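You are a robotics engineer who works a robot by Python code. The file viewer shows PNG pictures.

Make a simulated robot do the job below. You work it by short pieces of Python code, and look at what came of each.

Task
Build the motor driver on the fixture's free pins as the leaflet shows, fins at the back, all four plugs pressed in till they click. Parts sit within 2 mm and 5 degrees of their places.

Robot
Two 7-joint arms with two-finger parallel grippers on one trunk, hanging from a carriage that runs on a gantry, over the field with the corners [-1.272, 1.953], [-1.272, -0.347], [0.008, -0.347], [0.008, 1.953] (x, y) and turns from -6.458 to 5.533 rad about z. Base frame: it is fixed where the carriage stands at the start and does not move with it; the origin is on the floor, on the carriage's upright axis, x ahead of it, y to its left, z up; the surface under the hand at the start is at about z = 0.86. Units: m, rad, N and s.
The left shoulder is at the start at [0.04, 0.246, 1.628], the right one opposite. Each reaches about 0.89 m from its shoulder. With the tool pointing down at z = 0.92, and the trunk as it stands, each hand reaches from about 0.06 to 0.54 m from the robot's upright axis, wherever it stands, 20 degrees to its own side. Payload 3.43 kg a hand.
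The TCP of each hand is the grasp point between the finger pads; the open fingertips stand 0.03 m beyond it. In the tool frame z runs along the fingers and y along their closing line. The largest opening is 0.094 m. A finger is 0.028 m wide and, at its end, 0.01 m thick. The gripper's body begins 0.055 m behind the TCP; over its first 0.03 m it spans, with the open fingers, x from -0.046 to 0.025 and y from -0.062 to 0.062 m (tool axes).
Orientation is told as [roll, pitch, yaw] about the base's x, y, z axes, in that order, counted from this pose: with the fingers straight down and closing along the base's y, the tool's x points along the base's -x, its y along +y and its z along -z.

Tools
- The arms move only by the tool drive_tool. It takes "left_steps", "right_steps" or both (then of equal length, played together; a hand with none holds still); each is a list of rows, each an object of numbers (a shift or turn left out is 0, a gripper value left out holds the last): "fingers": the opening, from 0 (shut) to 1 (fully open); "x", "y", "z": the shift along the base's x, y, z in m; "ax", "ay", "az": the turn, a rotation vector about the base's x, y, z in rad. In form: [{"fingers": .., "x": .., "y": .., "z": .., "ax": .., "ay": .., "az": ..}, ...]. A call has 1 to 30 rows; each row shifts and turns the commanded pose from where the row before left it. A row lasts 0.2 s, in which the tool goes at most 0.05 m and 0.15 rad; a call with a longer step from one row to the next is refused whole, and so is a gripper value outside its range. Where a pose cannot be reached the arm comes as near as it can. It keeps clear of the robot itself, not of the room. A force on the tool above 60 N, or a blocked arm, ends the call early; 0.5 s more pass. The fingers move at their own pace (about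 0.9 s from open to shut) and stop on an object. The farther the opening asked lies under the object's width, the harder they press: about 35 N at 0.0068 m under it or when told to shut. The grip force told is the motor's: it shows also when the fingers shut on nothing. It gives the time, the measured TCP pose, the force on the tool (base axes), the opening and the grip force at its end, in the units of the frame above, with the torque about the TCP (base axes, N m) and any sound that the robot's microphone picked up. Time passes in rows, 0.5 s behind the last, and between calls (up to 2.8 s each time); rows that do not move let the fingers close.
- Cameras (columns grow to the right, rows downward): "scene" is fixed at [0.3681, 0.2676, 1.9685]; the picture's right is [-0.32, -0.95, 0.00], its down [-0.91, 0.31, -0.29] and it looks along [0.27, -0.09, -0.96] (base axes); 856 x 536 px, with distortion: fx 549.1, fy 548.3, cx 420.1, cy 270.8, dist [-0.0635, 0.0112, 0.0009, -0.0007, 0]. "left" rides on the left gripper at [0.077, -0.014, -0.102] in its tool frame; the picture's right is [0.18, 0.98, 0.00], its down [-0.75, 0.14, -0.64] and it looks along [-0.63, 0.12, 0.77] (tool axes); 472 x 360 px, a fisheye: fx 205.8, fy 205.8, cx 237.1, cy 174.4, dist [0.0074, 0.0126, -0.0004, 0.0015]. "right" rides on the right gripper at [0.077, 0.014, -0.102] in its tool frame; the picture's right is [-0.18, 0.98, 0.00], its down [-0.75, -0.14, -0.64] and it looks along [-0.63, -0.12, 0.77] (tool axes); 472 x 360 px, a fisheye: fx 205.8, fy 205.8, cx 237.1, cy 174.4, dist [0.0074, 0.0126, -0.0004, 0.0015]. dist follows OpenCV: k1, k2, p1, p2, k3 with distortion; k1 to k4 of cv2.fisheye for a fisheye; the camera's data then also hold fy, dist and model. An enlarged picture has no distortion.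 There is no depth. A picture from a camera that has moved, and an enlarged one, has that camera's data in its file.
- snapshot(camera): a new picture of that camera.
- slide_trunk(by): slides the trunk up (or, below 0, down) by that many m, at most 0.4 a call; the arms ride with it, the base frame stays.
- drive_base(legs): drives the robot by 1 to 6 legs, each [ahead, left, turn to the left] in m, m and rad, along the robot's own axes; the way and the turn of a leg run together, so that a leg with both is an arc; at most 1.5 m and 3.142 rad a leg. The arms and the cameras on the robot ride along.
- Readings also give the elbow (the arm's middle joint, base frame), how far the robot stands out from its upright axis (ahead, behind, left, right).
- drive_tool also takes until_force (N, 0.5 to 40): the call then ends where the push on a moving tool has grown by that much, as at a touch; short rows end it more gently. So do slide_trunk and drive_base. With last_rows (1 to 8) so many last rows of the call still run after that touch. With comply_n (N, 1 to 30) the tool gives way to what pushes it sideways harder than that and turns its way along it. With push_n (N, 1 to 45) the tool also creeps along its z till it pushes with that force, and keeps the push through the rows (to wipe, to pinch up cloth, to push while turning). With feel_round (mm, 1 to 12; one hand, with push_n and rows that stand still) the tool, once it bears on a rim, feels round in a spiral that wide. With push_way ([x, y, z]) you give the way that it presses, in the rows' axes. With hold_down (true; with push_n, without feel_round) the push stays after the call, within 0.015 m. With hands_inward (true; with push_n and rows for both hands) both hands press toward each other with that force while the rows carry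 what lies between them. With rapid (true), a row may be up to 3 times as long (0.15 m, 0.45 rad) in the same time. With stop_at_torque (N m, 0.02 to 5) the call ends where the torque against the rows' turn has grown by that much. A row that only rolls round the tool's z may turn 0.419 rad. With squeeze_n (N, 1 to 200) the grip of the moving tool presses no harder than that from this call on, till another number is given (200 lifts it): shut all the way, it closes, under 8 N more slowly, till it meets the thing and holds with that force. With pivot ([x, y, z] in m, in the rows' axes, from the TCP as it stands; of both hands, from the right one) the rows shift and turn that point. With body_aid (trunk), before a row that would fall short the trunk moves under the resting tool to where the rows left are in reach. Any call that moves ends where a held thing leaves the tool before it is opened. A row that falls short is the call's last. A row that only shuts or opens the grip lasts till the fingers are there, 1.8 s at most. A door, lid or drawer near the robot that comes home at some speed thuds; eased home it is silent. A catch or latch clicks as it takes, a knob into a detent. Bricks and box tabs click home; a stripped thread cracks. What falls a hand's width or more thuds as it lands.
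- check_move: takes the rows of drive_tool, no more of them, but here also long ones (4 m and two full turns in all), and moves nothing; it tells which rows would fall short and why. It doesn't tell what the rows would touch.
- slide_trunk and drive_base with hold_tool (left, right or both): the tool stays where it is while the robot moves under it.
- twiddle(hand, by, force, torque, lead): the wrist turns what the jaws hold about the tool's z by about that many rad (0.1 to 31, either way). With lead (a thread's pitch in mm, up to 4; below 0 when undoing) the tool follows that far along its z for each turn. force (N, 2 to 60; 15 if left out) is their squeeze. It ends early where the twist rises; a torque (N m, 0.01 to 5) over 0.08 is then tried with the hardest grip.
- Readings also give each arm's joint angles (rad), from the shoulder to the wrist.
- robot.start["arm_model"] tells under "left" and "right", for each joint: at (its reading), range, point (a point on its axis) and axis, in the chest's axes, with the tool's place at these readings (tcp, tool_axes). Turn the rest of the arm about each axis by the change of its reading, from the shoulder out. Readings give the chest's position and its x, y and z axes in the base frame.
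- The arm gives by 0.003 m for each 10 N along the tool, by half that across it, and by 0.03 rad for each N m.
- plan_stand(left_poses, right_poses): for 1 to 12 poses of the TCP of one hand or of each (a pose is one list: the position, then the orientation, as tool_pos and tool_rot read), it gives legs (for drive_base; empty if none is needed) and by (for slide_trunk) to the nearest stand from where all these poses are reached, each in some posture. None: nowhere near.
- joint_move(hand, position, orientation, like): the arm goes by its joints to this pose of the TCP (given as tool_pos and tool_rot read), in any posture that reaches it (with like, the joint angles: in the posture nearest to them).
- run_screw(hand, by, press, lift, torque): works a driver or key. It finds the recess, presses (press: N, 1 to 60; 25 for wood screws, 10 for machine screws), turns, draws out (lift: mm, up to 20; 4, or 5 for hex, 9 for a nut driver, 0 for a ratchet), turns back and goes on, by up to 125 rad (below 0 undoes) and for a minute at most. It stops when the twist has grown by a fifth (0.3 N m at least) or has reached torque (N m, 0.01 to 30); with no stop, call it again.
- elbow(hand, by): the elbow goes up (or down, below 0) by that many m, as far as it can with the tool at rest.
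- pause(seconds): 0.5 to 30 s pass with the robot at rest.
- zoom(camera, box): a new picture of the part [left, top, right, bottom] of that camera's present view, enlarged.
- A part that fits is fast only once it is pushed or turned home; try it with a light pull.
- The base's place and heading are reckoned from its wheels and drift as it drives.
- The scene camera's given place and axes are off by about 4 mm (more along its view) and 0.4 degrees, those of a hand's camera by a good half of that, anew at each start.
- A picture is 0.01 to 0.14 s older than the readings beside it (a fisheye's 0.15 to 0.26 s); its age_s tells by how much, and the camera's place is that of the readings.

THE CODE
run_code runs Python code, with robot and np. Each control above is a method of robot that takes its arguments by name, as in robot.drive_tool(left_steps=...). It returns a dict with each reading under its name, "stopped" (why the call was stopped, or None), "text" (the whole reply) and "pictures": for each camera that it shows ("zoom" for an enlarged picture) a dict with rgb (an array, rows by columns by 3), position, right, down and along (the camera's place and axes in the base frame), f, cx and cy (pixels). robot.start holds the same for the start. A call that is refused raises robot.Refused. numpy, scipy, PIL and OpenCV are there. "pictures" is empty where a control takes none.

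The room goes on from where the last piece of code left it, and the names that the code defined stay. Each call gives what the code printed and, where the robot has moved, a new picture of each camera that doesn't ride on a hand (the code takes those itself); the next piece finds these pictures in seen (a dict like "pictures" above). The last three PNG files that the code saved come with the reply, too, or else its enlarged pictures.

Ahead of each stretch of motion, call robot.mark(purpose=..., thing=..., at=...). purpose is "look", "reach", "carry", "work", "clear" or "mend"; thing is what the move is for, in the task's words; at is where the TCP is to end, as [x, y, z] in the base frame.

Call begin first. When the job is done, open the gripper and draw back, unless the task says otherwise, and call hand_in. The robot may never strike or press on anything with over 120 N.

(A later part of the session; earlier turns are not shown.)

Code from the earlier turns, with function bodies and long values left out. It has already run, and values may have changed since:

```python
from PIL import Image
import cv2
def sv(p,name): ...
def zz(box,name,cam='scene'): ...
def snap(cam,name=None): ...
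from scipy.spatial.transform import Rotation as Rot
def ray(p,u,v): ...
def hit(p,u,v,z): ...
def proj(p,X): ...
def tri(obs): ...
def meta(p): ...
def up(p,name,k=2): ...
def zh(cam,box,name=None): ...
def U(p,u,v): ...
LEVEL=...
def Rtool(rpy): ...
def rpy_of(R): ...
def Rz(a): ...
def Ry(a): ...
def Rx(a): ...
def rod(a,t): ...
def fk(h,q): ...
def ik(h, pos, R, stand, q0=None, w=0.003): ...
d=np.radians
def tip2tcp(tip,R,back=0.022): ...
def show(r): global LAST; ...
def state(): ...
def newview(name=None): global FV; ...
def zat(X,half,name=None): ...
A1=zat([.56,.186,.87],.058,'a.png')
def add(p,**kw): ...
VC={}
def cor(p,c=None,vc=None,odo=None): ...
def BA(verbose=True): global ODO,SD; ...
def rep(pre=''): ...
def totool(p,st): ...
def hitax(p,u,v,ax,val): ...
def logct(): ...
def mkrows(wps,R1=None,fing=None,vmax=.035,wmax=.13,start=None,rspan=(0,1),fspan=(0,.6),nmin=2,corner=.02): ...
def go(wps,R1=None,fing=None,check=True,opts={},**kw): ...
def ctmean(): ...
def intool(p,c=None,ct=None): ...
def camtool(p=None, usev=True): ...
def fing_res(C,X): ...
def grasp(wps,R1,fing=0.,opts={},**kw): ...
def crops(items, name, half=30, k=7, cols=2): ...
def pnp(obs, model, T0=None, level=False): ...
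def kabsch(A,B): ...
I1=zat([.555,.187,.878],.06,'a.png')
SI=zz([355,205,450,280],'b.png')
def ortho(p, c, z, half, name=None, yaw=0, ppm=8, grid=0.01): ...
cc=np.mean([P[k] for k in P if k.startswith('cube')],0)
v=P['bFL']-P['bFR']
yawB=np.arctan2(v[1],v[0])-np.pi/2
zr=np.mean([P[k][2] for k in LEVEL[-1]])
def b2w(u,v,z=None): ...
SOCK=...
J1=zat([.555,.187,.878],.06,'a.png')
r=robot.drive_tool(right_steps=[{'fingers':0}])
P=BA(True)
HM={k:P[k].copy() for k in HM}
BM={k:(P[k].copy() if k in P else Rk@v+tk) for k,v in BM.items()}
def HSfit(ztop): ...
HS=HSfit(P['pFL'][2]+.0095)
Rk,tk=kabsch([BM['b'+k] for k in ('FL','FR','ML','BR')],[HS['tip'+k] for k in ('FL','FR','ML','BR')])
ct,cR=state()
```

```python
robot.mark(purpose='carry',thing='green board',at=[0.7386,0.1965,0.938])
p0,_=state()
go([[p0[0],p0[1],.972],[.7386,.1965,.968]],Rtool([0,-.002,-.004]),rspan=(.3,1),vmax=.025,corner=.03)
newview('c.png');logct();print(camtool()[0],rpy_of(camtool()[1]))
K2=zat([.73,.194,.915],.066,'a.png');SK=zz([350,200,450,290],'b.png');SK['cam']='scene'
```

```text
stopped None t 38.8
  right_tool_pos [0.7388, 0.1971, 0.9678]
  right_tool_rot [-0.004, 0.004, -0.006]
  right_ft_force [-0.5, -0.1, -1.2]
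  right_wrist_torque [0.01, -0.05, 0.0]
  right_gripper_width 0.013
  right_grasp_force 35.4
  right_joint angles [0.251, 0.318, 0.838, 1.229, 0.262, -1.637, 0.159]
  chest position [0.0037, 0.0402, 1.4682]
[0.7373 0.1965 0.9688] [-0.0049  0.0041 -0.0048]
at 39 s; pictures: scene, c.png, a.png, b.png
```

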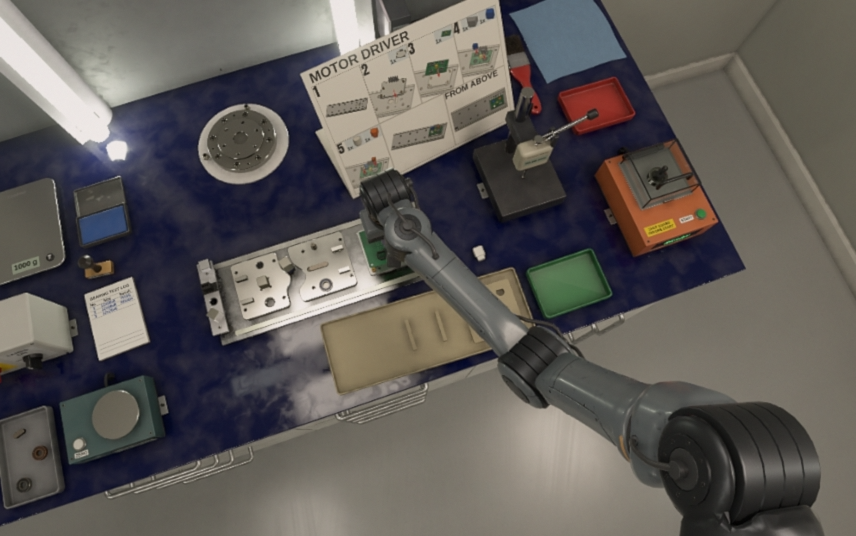

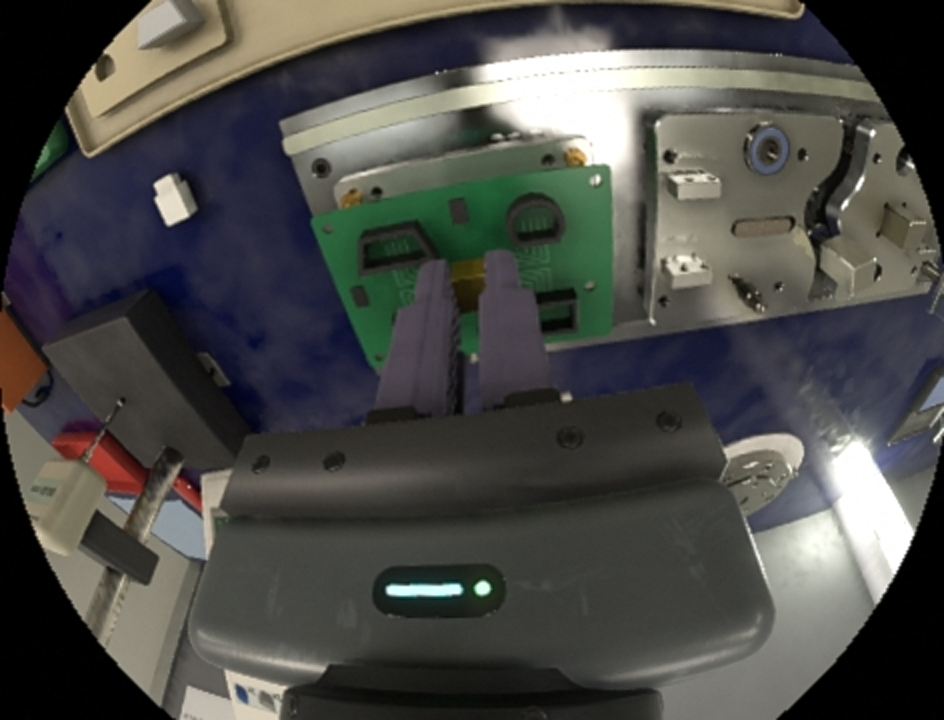

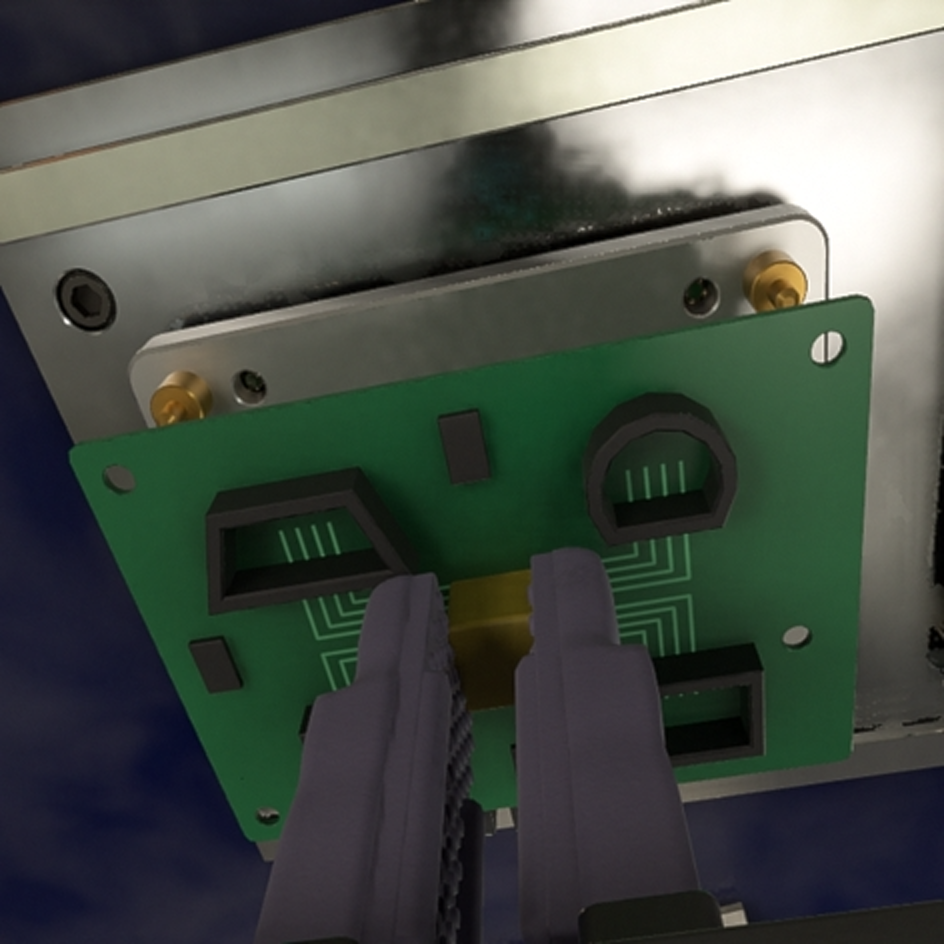

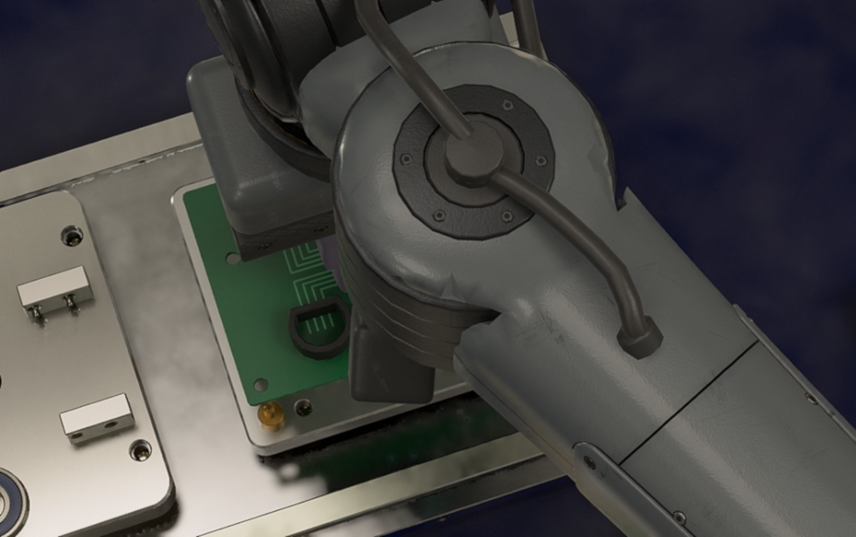

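```python
add(K2,fScrewF=(86,301),HhFR=(250,387),HhFL=(701,297),HtipFR=(170,418),HtipFL=(788,302))
add(SI,HhFL=(260.5,454),HhFR=(526,369),HtipFR=(564,342),HtipFL=(219,454))
CTM=ctmean();P=BA(False);HM={k:P[k].copy() for k in HM};rep('H');print(VC[FV['view']]*1000)
HS=HSfit((P['HhFR'][2]+P['HhFL'][2])/2)
Bp=pnp([(K2,'bFR',(119,479)),(K2,'bFL',(829,348)),(K2,'bML',(796.5,637.5)),(K2,'bBR',(268,817)),(K2,'sgBR',(212,615)),(K2,'swBR',(609,546)),(K2,'swBL',(724,527)),(K2,'sbBL',(765,756)),(K2,'sbFL',(763,670)),(SK,'bFL',(261,384.5)),(SK,'bML',(233,258))],BM,[.74,.2,.93])
for k in ('FL','FR','ML','BR'): print(k,Bp['b'+k],(HS['tip'+k]-Bp['b'+k])*1000)
for k in ('FL','FR'): print(k,(P['Htip'+k]-Bp['b'+k])*1000)
Rk,tk=kabsch([Bp['b'+k] for k in ('FL','FR','ML','BR')],[HS['tip'+k] for k in ('FL','FR','ML','BR')])
ct,cR=camtool();print(ct,Rk@ct+tk-ct,rpy_of(Rk@cR))
```

```text
scene [0.8047 0.0194 1.2034] [0.0964 0.1408 0.0334]
left [-3.2776 -0.2181  3.62  ] [-0.1735  0.1836  0.0927]
right [ 0.9931 -3.3013 -5.1076] [-0.1028  0.0488  0.0764]
odo [-0.0014  0.0014  0.0001]
rms 0.9895545752426
sd right cam [0.4339 0.5037 1.1019 1.5609 1.3455 1.3248]
HhFR [0.706  0.1566 0.8892] [0.1 0.1]
HhFL [0.7073 0.2371 0.8858] [0.03 0.03]
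HtipFR [0.7052 0.1451 0.9018] [0.53 0.53]
HtipFL [0.7066 0.2487 0.9006] [0.06 0.06]
[-0.0433  0.0837  0.0021  0.1078  0.1205  0.0139]
kabsch res mm [0.06 0.11 0.18 0.24 0.35 0.05 0.38 0.4 ] rot deg [-0.0105  0.0336  1.7063]
pnp rms 0.8788387729979685 rot deg [-0.8841  0.1555  0.9418]
FL [0.7063 0.2486 0.9274] [ -0.0577  -0.1452 -25.0176]
FR [0.7045 0.1451 0.9289] [  1.3646  -0.0663 -26.2825]
ML [0.7522 0.2439 0.9274] [ -0.1093   0.5295 -24.8797]
BR [0.7724 0.1439 0.9287] [  1.3094   0.9206 -26.1797]
FL [  0.2784   0.0946 -26.7716]
FR [  0.7573   0.0101 -27.0935]
kabsch res mm [0.1  0.05 0.07 0.08] rot deg [ 0.7353 -0.1408  0.8134]
[0.7372 0.1966 0.9688] [ 0.0005 -0.0002 -0.0256] [0.0081 0.0017 0.0094]
at 39 s; pictures: none, as the robot has not moved
```

```python
K3=zat([.705,.146,.912],.02,'a.png');K4=zat([.706,.247,.912],.02,'b.png')
Bq=pnp([(K2,'bFR',(119,479)),(K2,'bFL',(829,348)),(K2,'bML',(796.5,637.5)),(K2,'bBR',(268,817)),(K2,'sgBR',(212,615)),(K2,'swBR',(609,546)),(K2,'swBL',(724,527)),(K2,'sbBL',(765,756))],BM,[.74,.2,.93])
for k in ('FL','FR','ML','BR'): print(k,Bq['b'+k],(HS['tip'+k]-Bq['b'+k])*1000)
for p,ks in ((K3,('hFR','tipFR')),(K4,('hFL','tipFL'))):
    for k in ks: print(k,proj(cor(p),HS[k])*2+.5)
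```

```text
pnp rms 0.3695320427683018 rot deg [-0.4854  0.1469  1.2298]
FL [0.7058 0.2484 0.928 ] [  0.4259   0.065  -25.704 ]
FR [0.7045 0.1449 0.9288] [  1.3289   0.1597 -26.2478]
ML [0.7517 0.2439 0.9281] [  0.3512   0.5098 -25.5365]
BR [0.7724 0.144  0.9287] [  1.2685   0.8048 -26.1413]
hFR [822.8217 333.1423]
tipFR [546.122  459.4314]
hFL [171.9334 449.1983]
tipFL [427.6407 464.0989]
at 39 s; pictures: a.png, b.png
```

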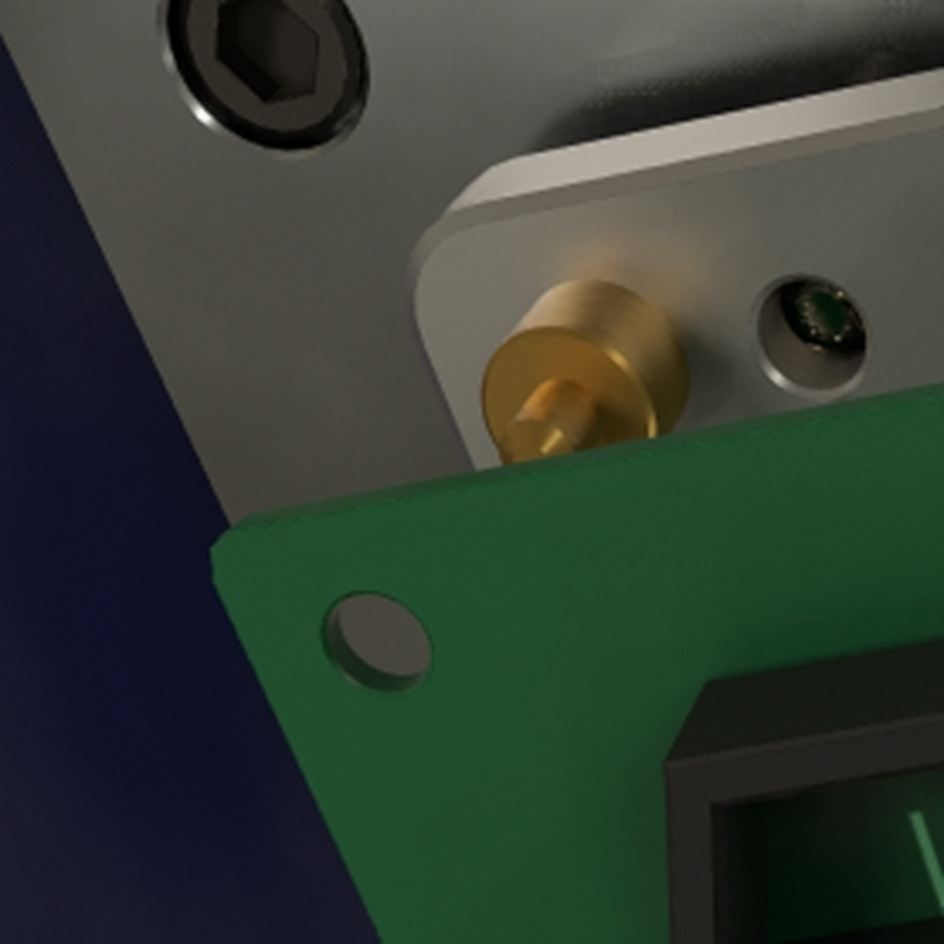

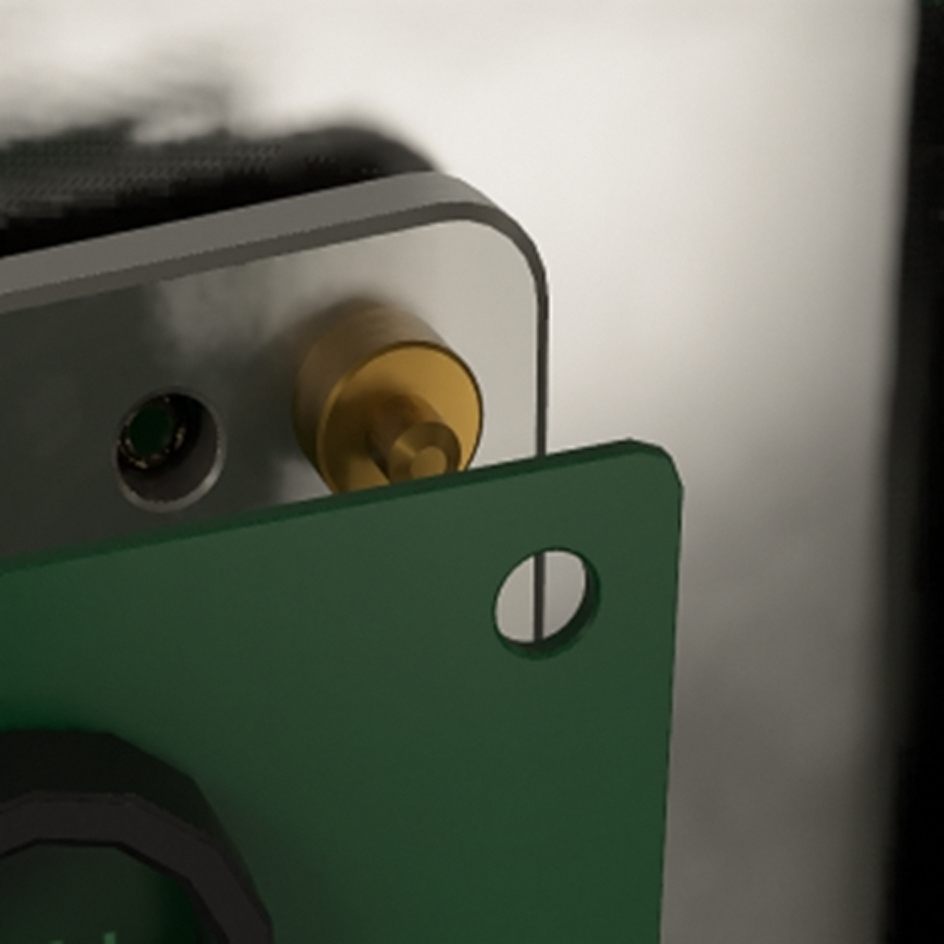

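```python
def rel(dp,rv=(0,0,0),**kw):
    p0,R=state();return go([p0+np.array(dp)],Rot.from_rotvec(rv).as_matrix()@R,**kw)
rel([.0007,-.0001,-.021],[.006,-.002,.009],vmax=.007)
newview();logct();print(camtool()[0],rpy_of(camtool()[1]))
K5=zat([.73,.192,.903],.068,'a.png');SK2=zz([350,200,450,290],'b.png');SK2['cam']='scene'
```

```text
stopped None t 39.9
  right_tool_pos [0.7387, 0.1977, 0.9483]
  right_tool_rot [0.005, 0.001, 0.003]
  right_ft_force [0.0, 0.0, -0.5]
  right_wrist_torque [-0.01, 0.01, -0.01]
  right_gripper_width 0.0129
  right_grasp_force 34.7
  right_joint angles [0.265, 0.314, 0.86, 1.162, 0.248, -1.569, 0.143]
  chest position [0.0038, 0.0402, 1.4682]
[0.7386 0.1968 0.947 ] [0.0048 0.0006 0.0041]
at 40 s; pictures: scene, a.png, b.png
```

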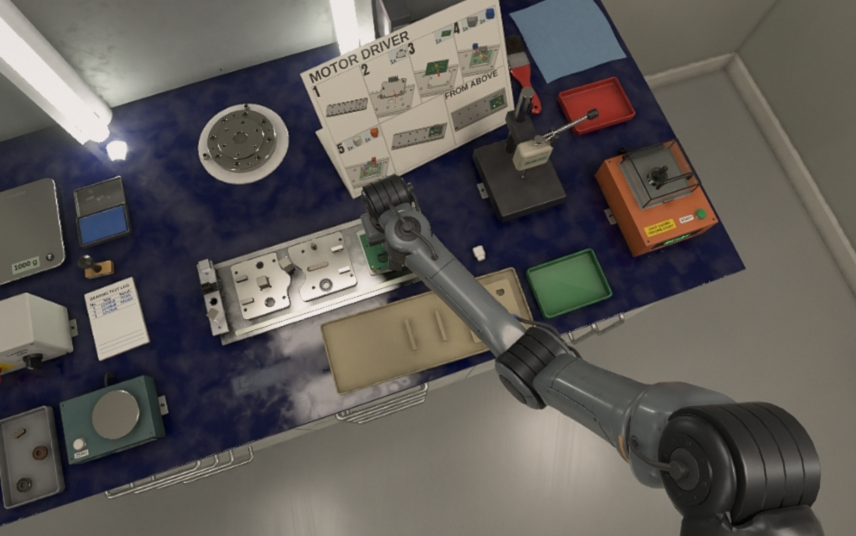

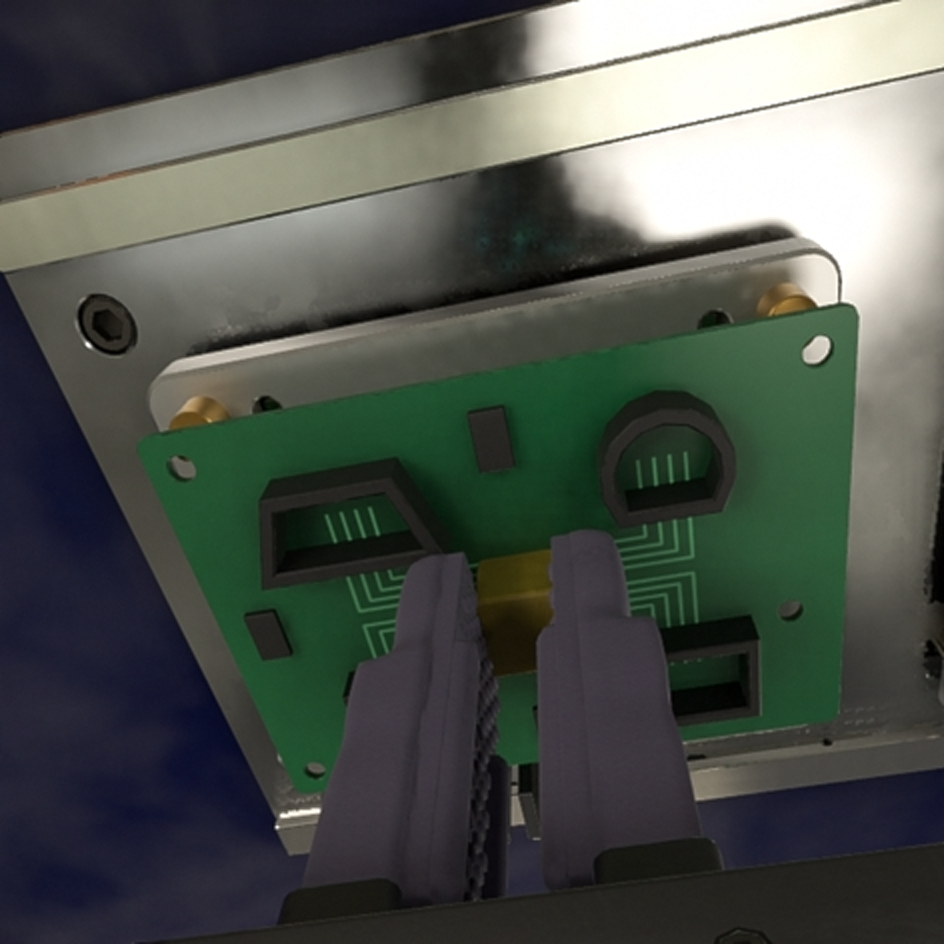

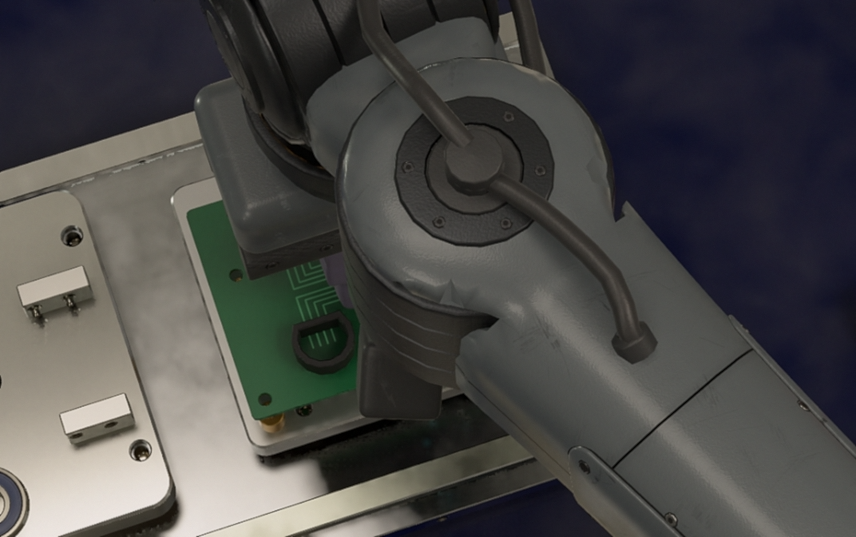

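```python
Bq=pnp([(K5,'bFR',(182,467)),(K5,'bFL',(817.5,350)),(K5,'bML',(790.5,610)),(K5,'bBR',(315.5,770)),(K5,'sgBR',(264,589)),(K5,'swBR',(621,527)),(K5,'swBL',(724,511)),(K5,'sbBL',(761,716))],BM,[.74,.2,.91])
off=hit(cor(K5),*U(K5,107.5,325)[1:],P['fScrewF'][2])-P['fScrewF'];print('screw offset',off*1000)
for k in ('FL','FR','ML','BR'): print(k,Bq['b'+k],(HS['tip'+k]+off-Bq['b'+k])*1000)
print((HS['tipFL']-hit(cor(SK2),265,399.5,Bq['bFL'][2]))*1000,(HS['tipML']-hit(cor(SK2),236.5,275,Bq['bML'][2]))*1000)
```

```text
pnp rms 0.21595969753896774 rot deg [ 0.3811 -0.1275  1.839 ]
screw offset [-0.1851  0.716   0.    ]
FL [0.7068 0.2487 0.9067] [-0.6725  0.5455 -4.3144]
FR [0.7065 0.1451 0.9059] [-0.8705  0.6481 -3.2824]
ML [0.7527 0.2447 0.9068] [-0.7919  0.5037 -4.2927]
BR [0.7744 0.145  0.906 ] [-0.9364  0.571  -3.4795]
[-1.6602 -0.6023 -4.3144] [-1.7695 -0.401  -4.2927]
at 40 s; pictures: none, as the robot has not moved
```

```python
rows=[{'x':-.0005,'y':.00015,'z':-.0005,'ax':-.002}]*2+[{'z':-.0015}]*9
r=robot.drive_tool(right_steps=rows,until_force=4);show(r)
newview();logct();print(camtool()[0],rpy_of(camtool()[1]))
K6=zat([.73,.192,.897],.068,'a.png');SK3=zz([350,200,450,290],'b.png');SK3['cam']='scene'
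```

```text
stopped stopped in row 6 (right hand): the force on the tool changed by as much as was asked; the commanded pose now lies on the row's line, as far along as the tool got t 41.5
  right_tool_pos [0.7399, 0.1977, 0.9461]
  right_tool_rot [0.003, 0.001, 0.003]
  right_ft_force [0.2, 0.1, -0.3]
  right_wrist_torque [-0.04, -0.07, -0.01]
  right_gripper_width 0.0129
  right_grasp_force 35.0
  right_joint angles [0.265, 0.312, 0.859, 1.159, 0.248, -1.564, 0.145]
  chest position [0.0038, 0.0402, 1.4682]
[0.7381 0.1969 0.9456] [ 0.0034 -0.0001  0.0027]
at 41 s; pictures: scene, a.png, b.png
```

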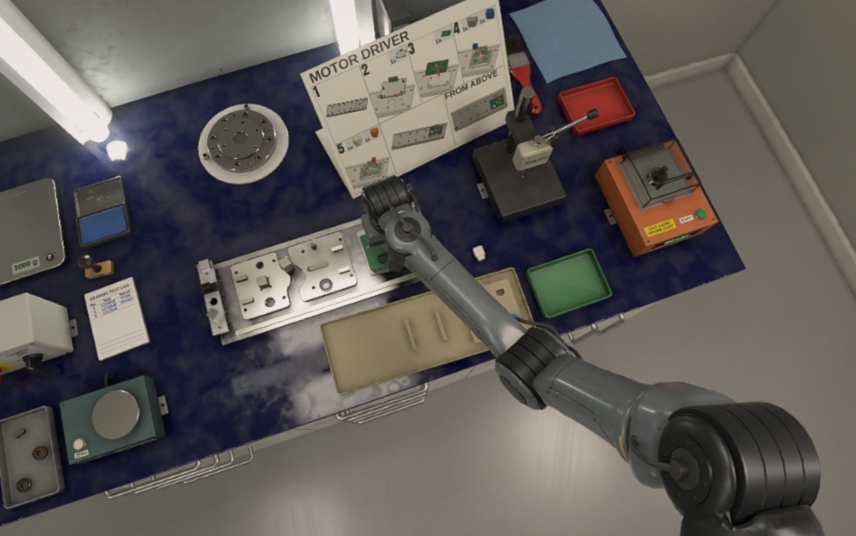

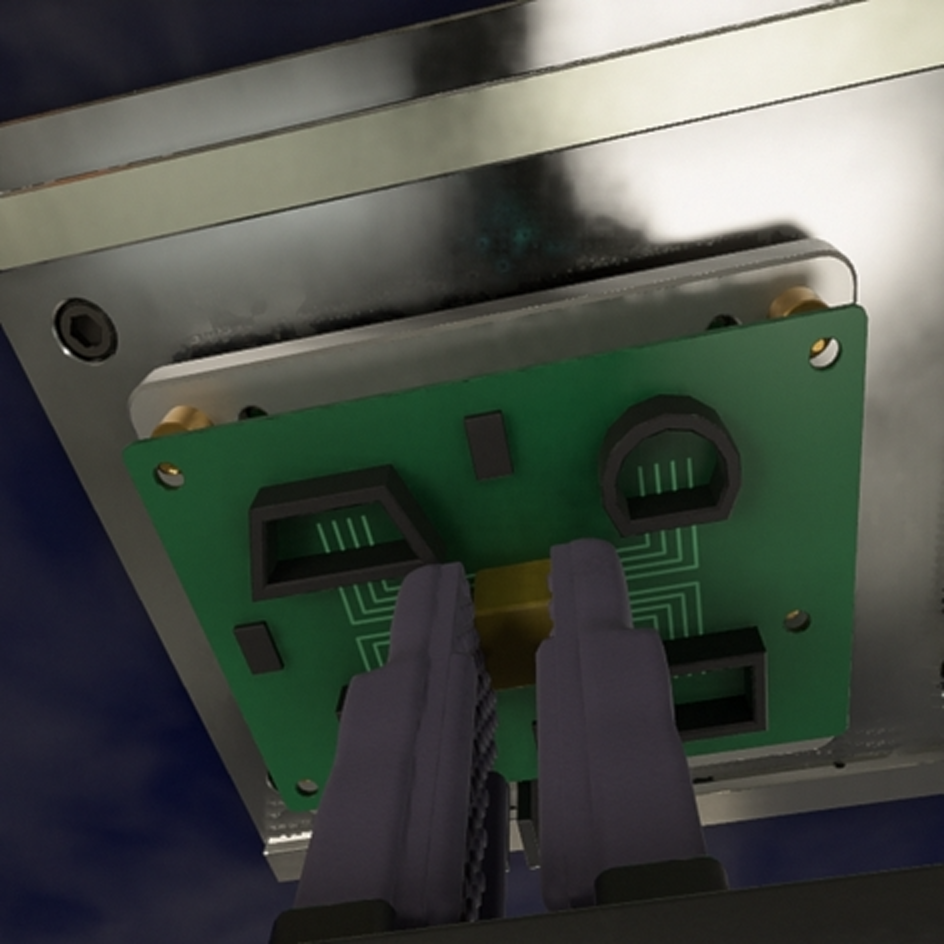

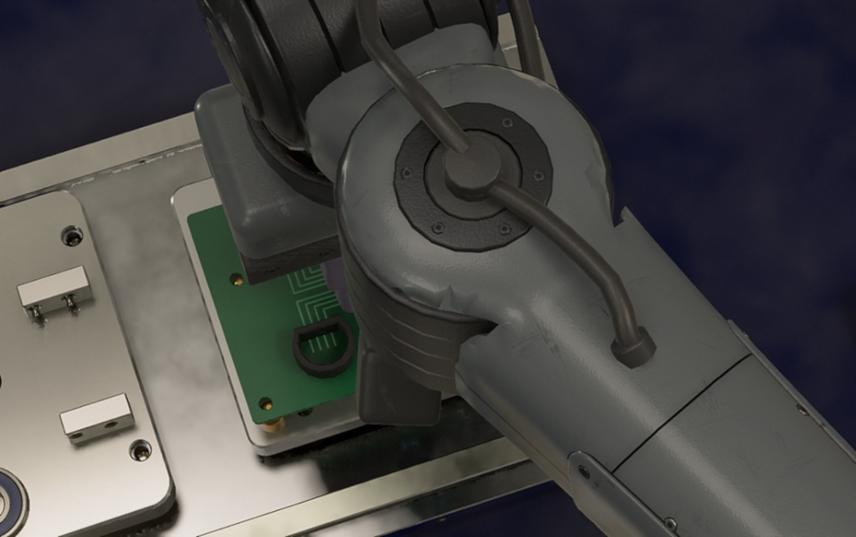

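```python
Z={k:zat(HS['tip'+k]+[0,0,.002],.011) for k in ('FL','FR','ML','BR')}
ims=[ortho(Z[k],HS['tip'+k],HS['tip'+k][2],.005,ppm=44,grid=.001) for k in ('ML','BR','FL','FR')]
Image.fromarray(np.vstack([np.hstack(ims[:2]),np.hstack(ims[2:])])).save('a.png')
for k in ('ML','BR','FL','FR'):
    v=HS['tip'+k]-cor(FV)['position'];print(k,v[:2]/-v[2])
```

```text
ML [0.6436 0.2224]
BR [ 0.7902 -0.4526]
FL [0.333  0.2494]
FR [ 0.3307 -0.4512]
at 41 s; pictures: a.png
```

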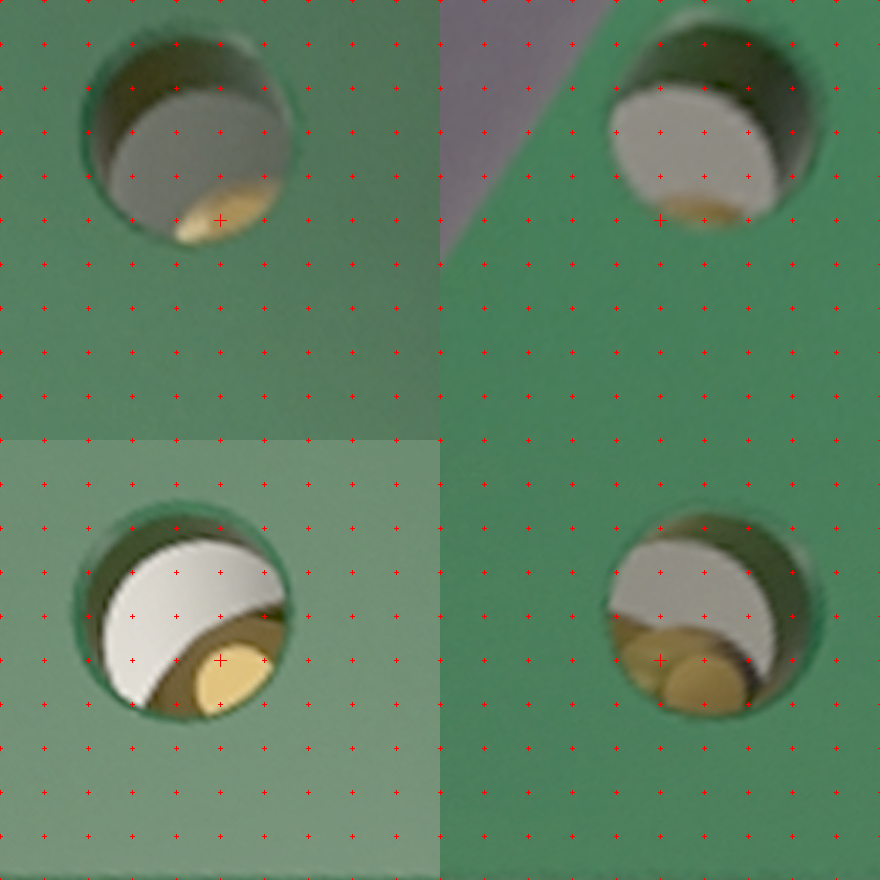

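```python
rows=[{'x':-.0006,'y':-.0004,'z':.0002},{'x':-.0006,'y':-.0003}]+[{'z':-.0015}]*9
r=robot.drive_tool(right_steps=rows,until_force=5);show(r)
newview();logct();print(camtool()[0],rpy_of(camtool()[1]))
K7=zat([.73,.192,.897],.068,'a.png');SK3=zz([350,200,450,290],'b.png');SK3['cam']='scene'
```

```text
stopped stopped in row 9 (right hand): the force on the tool changed by as much as was asked; the commanded pose now lies on the row's line, as far along as the tool got t 43.9
  right_tool_pos [0.7376, 0.1974, 0.9387]
  right_tool_rot [0.005, 0.001, 0.003]
  right_ft_force [0.3, -0.5, -0.1]
  right_wrist_torque [-0.05, -0.04, -0.04]
  right_gripper_width 0.0129
  right_grasp_force 35.4
  right_joint angles [0.265, 0.307, 0.866, 1.145, 0.246, -1.546, 0.143]
  chest position [0.0039, 0.0402, 1.4681]
[0.7373 0.197  0.939 ] [0.0042 0.0013 0.0051]
at 44 s; pictures: scene, a.png, b.png
```

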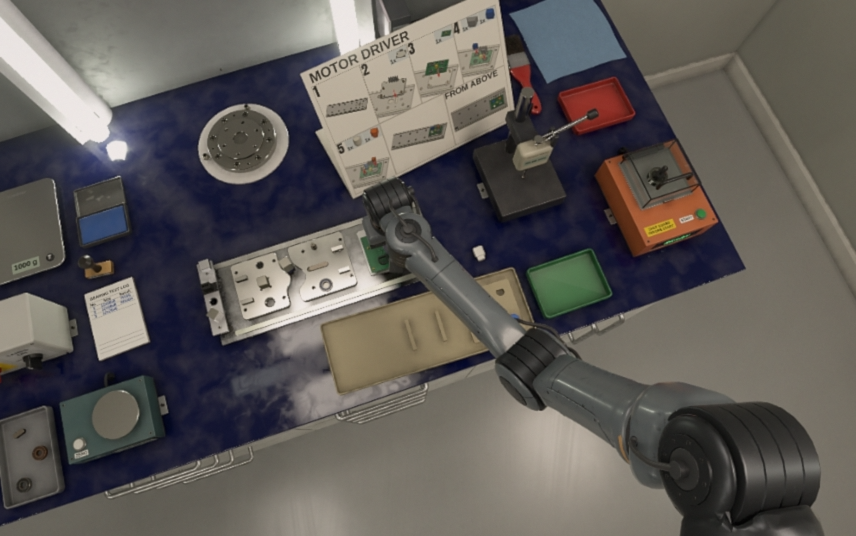

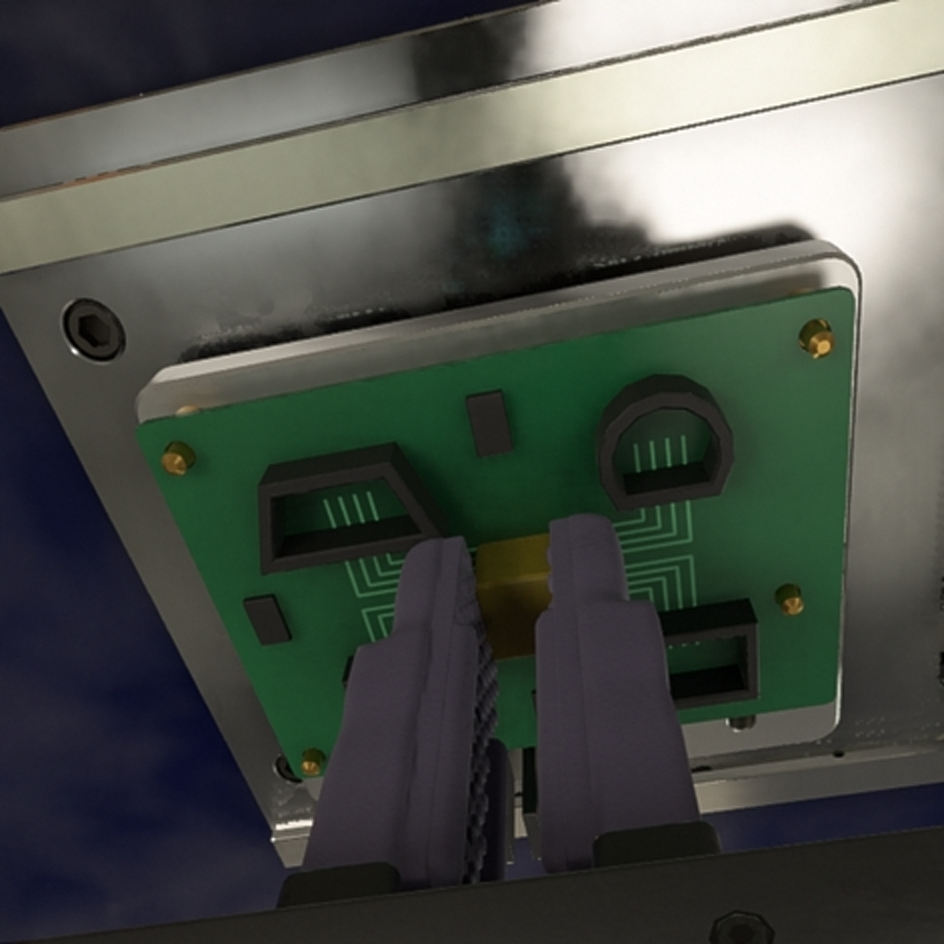

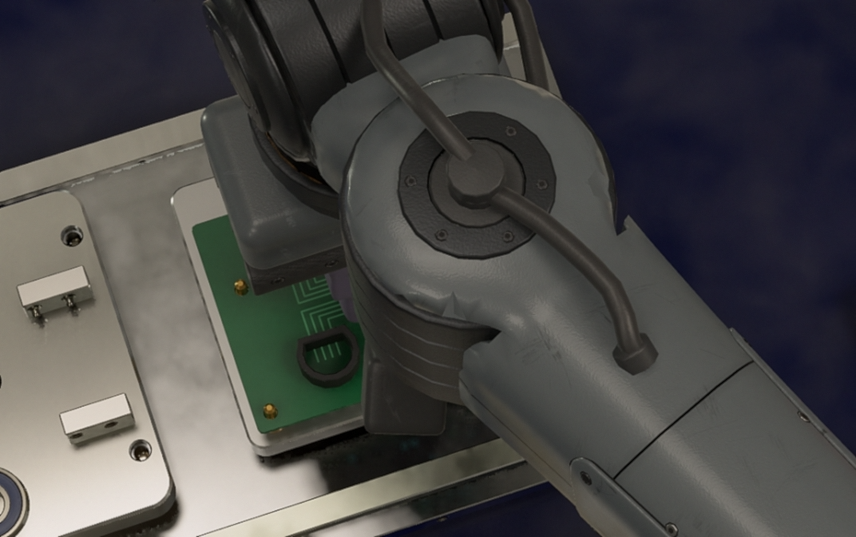

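```python
add(K7,fScrewF=(94,331),BsgBR=(263,574),BswBR=(619,511),BswBL=(722,494),BsbBL=(759,698),BsbFL=(757,622))
rep('gr');rep('bl');rep('or')
gc=np.mean([P[k] for k in P if k.startswith('gr')],0);print(gc)
robot.mark(purpose='clear',thing='green board',at=[0.7376,0.197,0.965])
r=robot.drive_tool(right_steps=[{'fingers':.33}]);show(r)
robot.mark(purpose='reach',thing='grey plug',at=[float(gc[0]),float(gc[1]),0.906])
p0,_=state()
go([[p0[0],p0[1],.968],[gc[0],gc[1],.955],[gc[0],gc[1],.935]],Rtool([0,0,d(88.2)]),rspan=(.15,.95),vmax=.03,wmax=.145,corner=.018)
newview('c.png');logct();print(camtool()[0],rpy_of(camtool()[1]))
M1=zat(gc-[0,0,.005],.025,'a.png');SM=zz([355,205,450,280],'b.png');SM['cam']='scene'
```

```text
grBR [0.5907 0.0608 0.8894] [0.11 0.1  0.03]
grBL [0.5914 0.09   0.8894] [0.33 0.27 0.09]
grFR [0.578  0.0658 0.8894] [0.24 0.13 0.15]
grFL [0.5786 0.0858 0.8894] [0.31 0.19 0.2 ]
blFL [0.5117 0.0309 0.89  ] [0.72 0.43 0.33]
blBL [0.5276 0.0299 0.89  ] [0.16 0.03 0.18]
blFR [0.5109 0.0048 0.8905] [0.24 0.12 0.15]
orBR [0.5294 0.0687 0.8894] [0.35 0.24 0.2 ]
orFR [0.512  0.0694 0.8892] [0.63 0.4  0.26]
orBL [0.5299 0.0864 0.8893] [0.35 0.3  0.22]
[0.5847 0.0756 0.8894]
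stopped None t 44.6
  right_tool_pos [0.7375, 0.1975, 0.9388]
  right_tool_rot [0.005, 0.001, 0.003]
  right_ft_force [0.4, 0.0, 1.2]
  right_wrist_torque [0.01, -0.02, 0.0]
  right_gripper_width 0.0306
  right_grasp_force 0.1
  right_joint angles [0.265, 0.307, 0.866, 1.145, 0.246, -1.546, 0.143]
  chest position [0.0038, 0.0402, 1.4682]
stopped None t 48.2
  right_tool_pos [0.5847, 0.0744, 0.9352]
  right_tool_rot [-0.003, 0.0, 1.546]
  right_ft_force [0.1, 0.3, -0.3]
  right_wrist_torque [-0.01, -0.02, 0.03]
  right_gripper_width 0.0306
  right_grasp_force 0.0
  right_joint angles [-0.014, -0.152, 1.246, 1.796, -0.457, -1.651, -1.044]
  chest position [0.0038, 0.0402, 1.4682]
[0.5841 0.0723 0.9355] [-0.0024 -0.0002  1.5463]
at 48 s; pictures: scene, c.png, a.png, b.png
```

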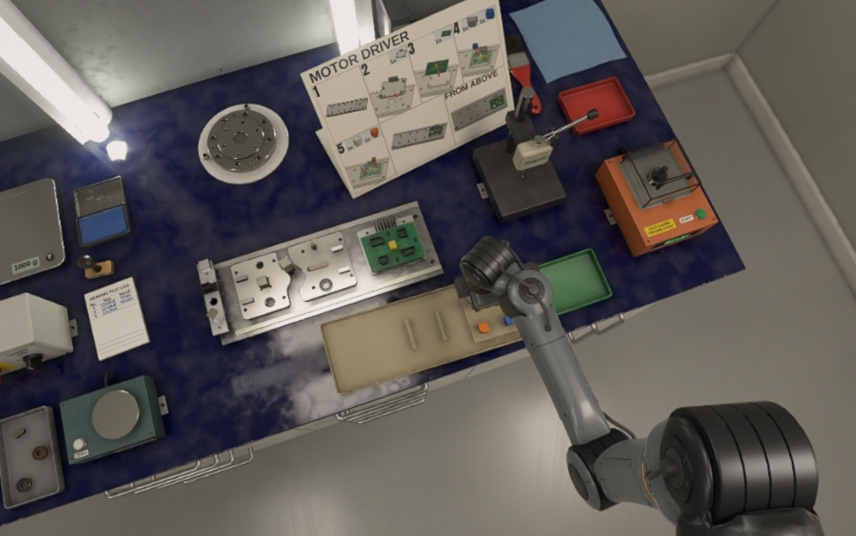

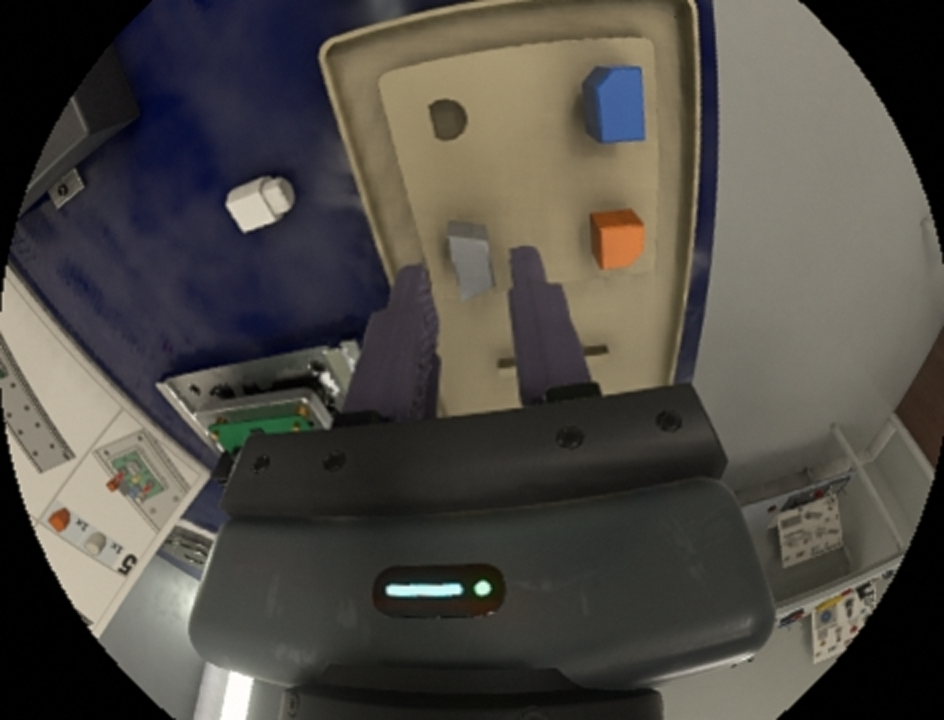

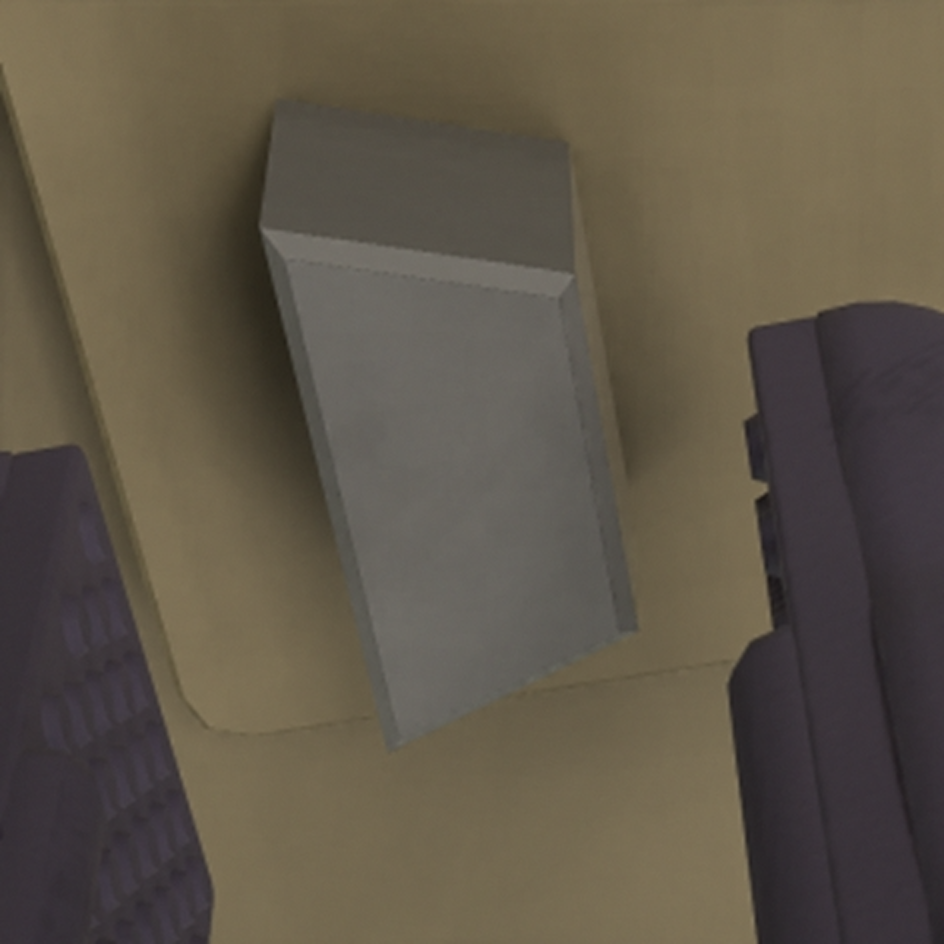

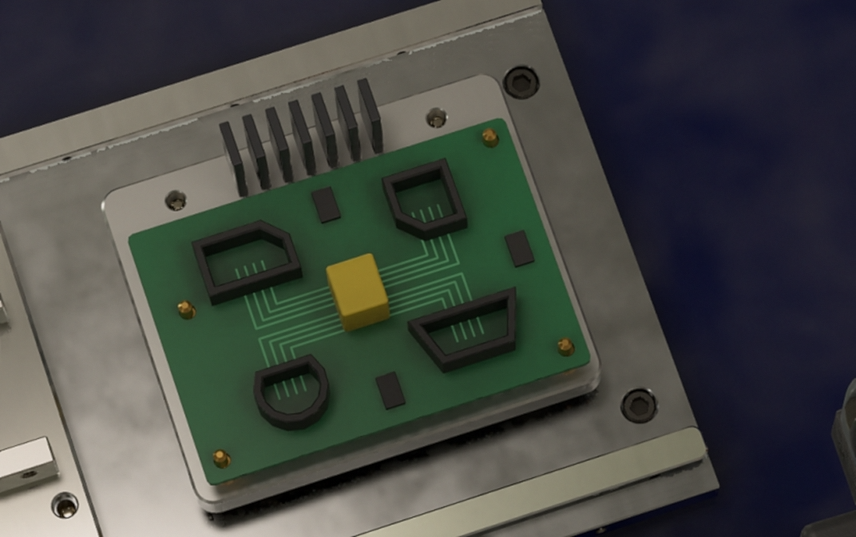

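```python
M2=zat([.519,.018,.884],.022,'a.png');M3=zat([.521,.078,.884],.022,'b.png');M4=zat([.675,.027,.870],.022,'c.png')
```

```text
at 48 s; pictures: a.png, b.png, c.png
```

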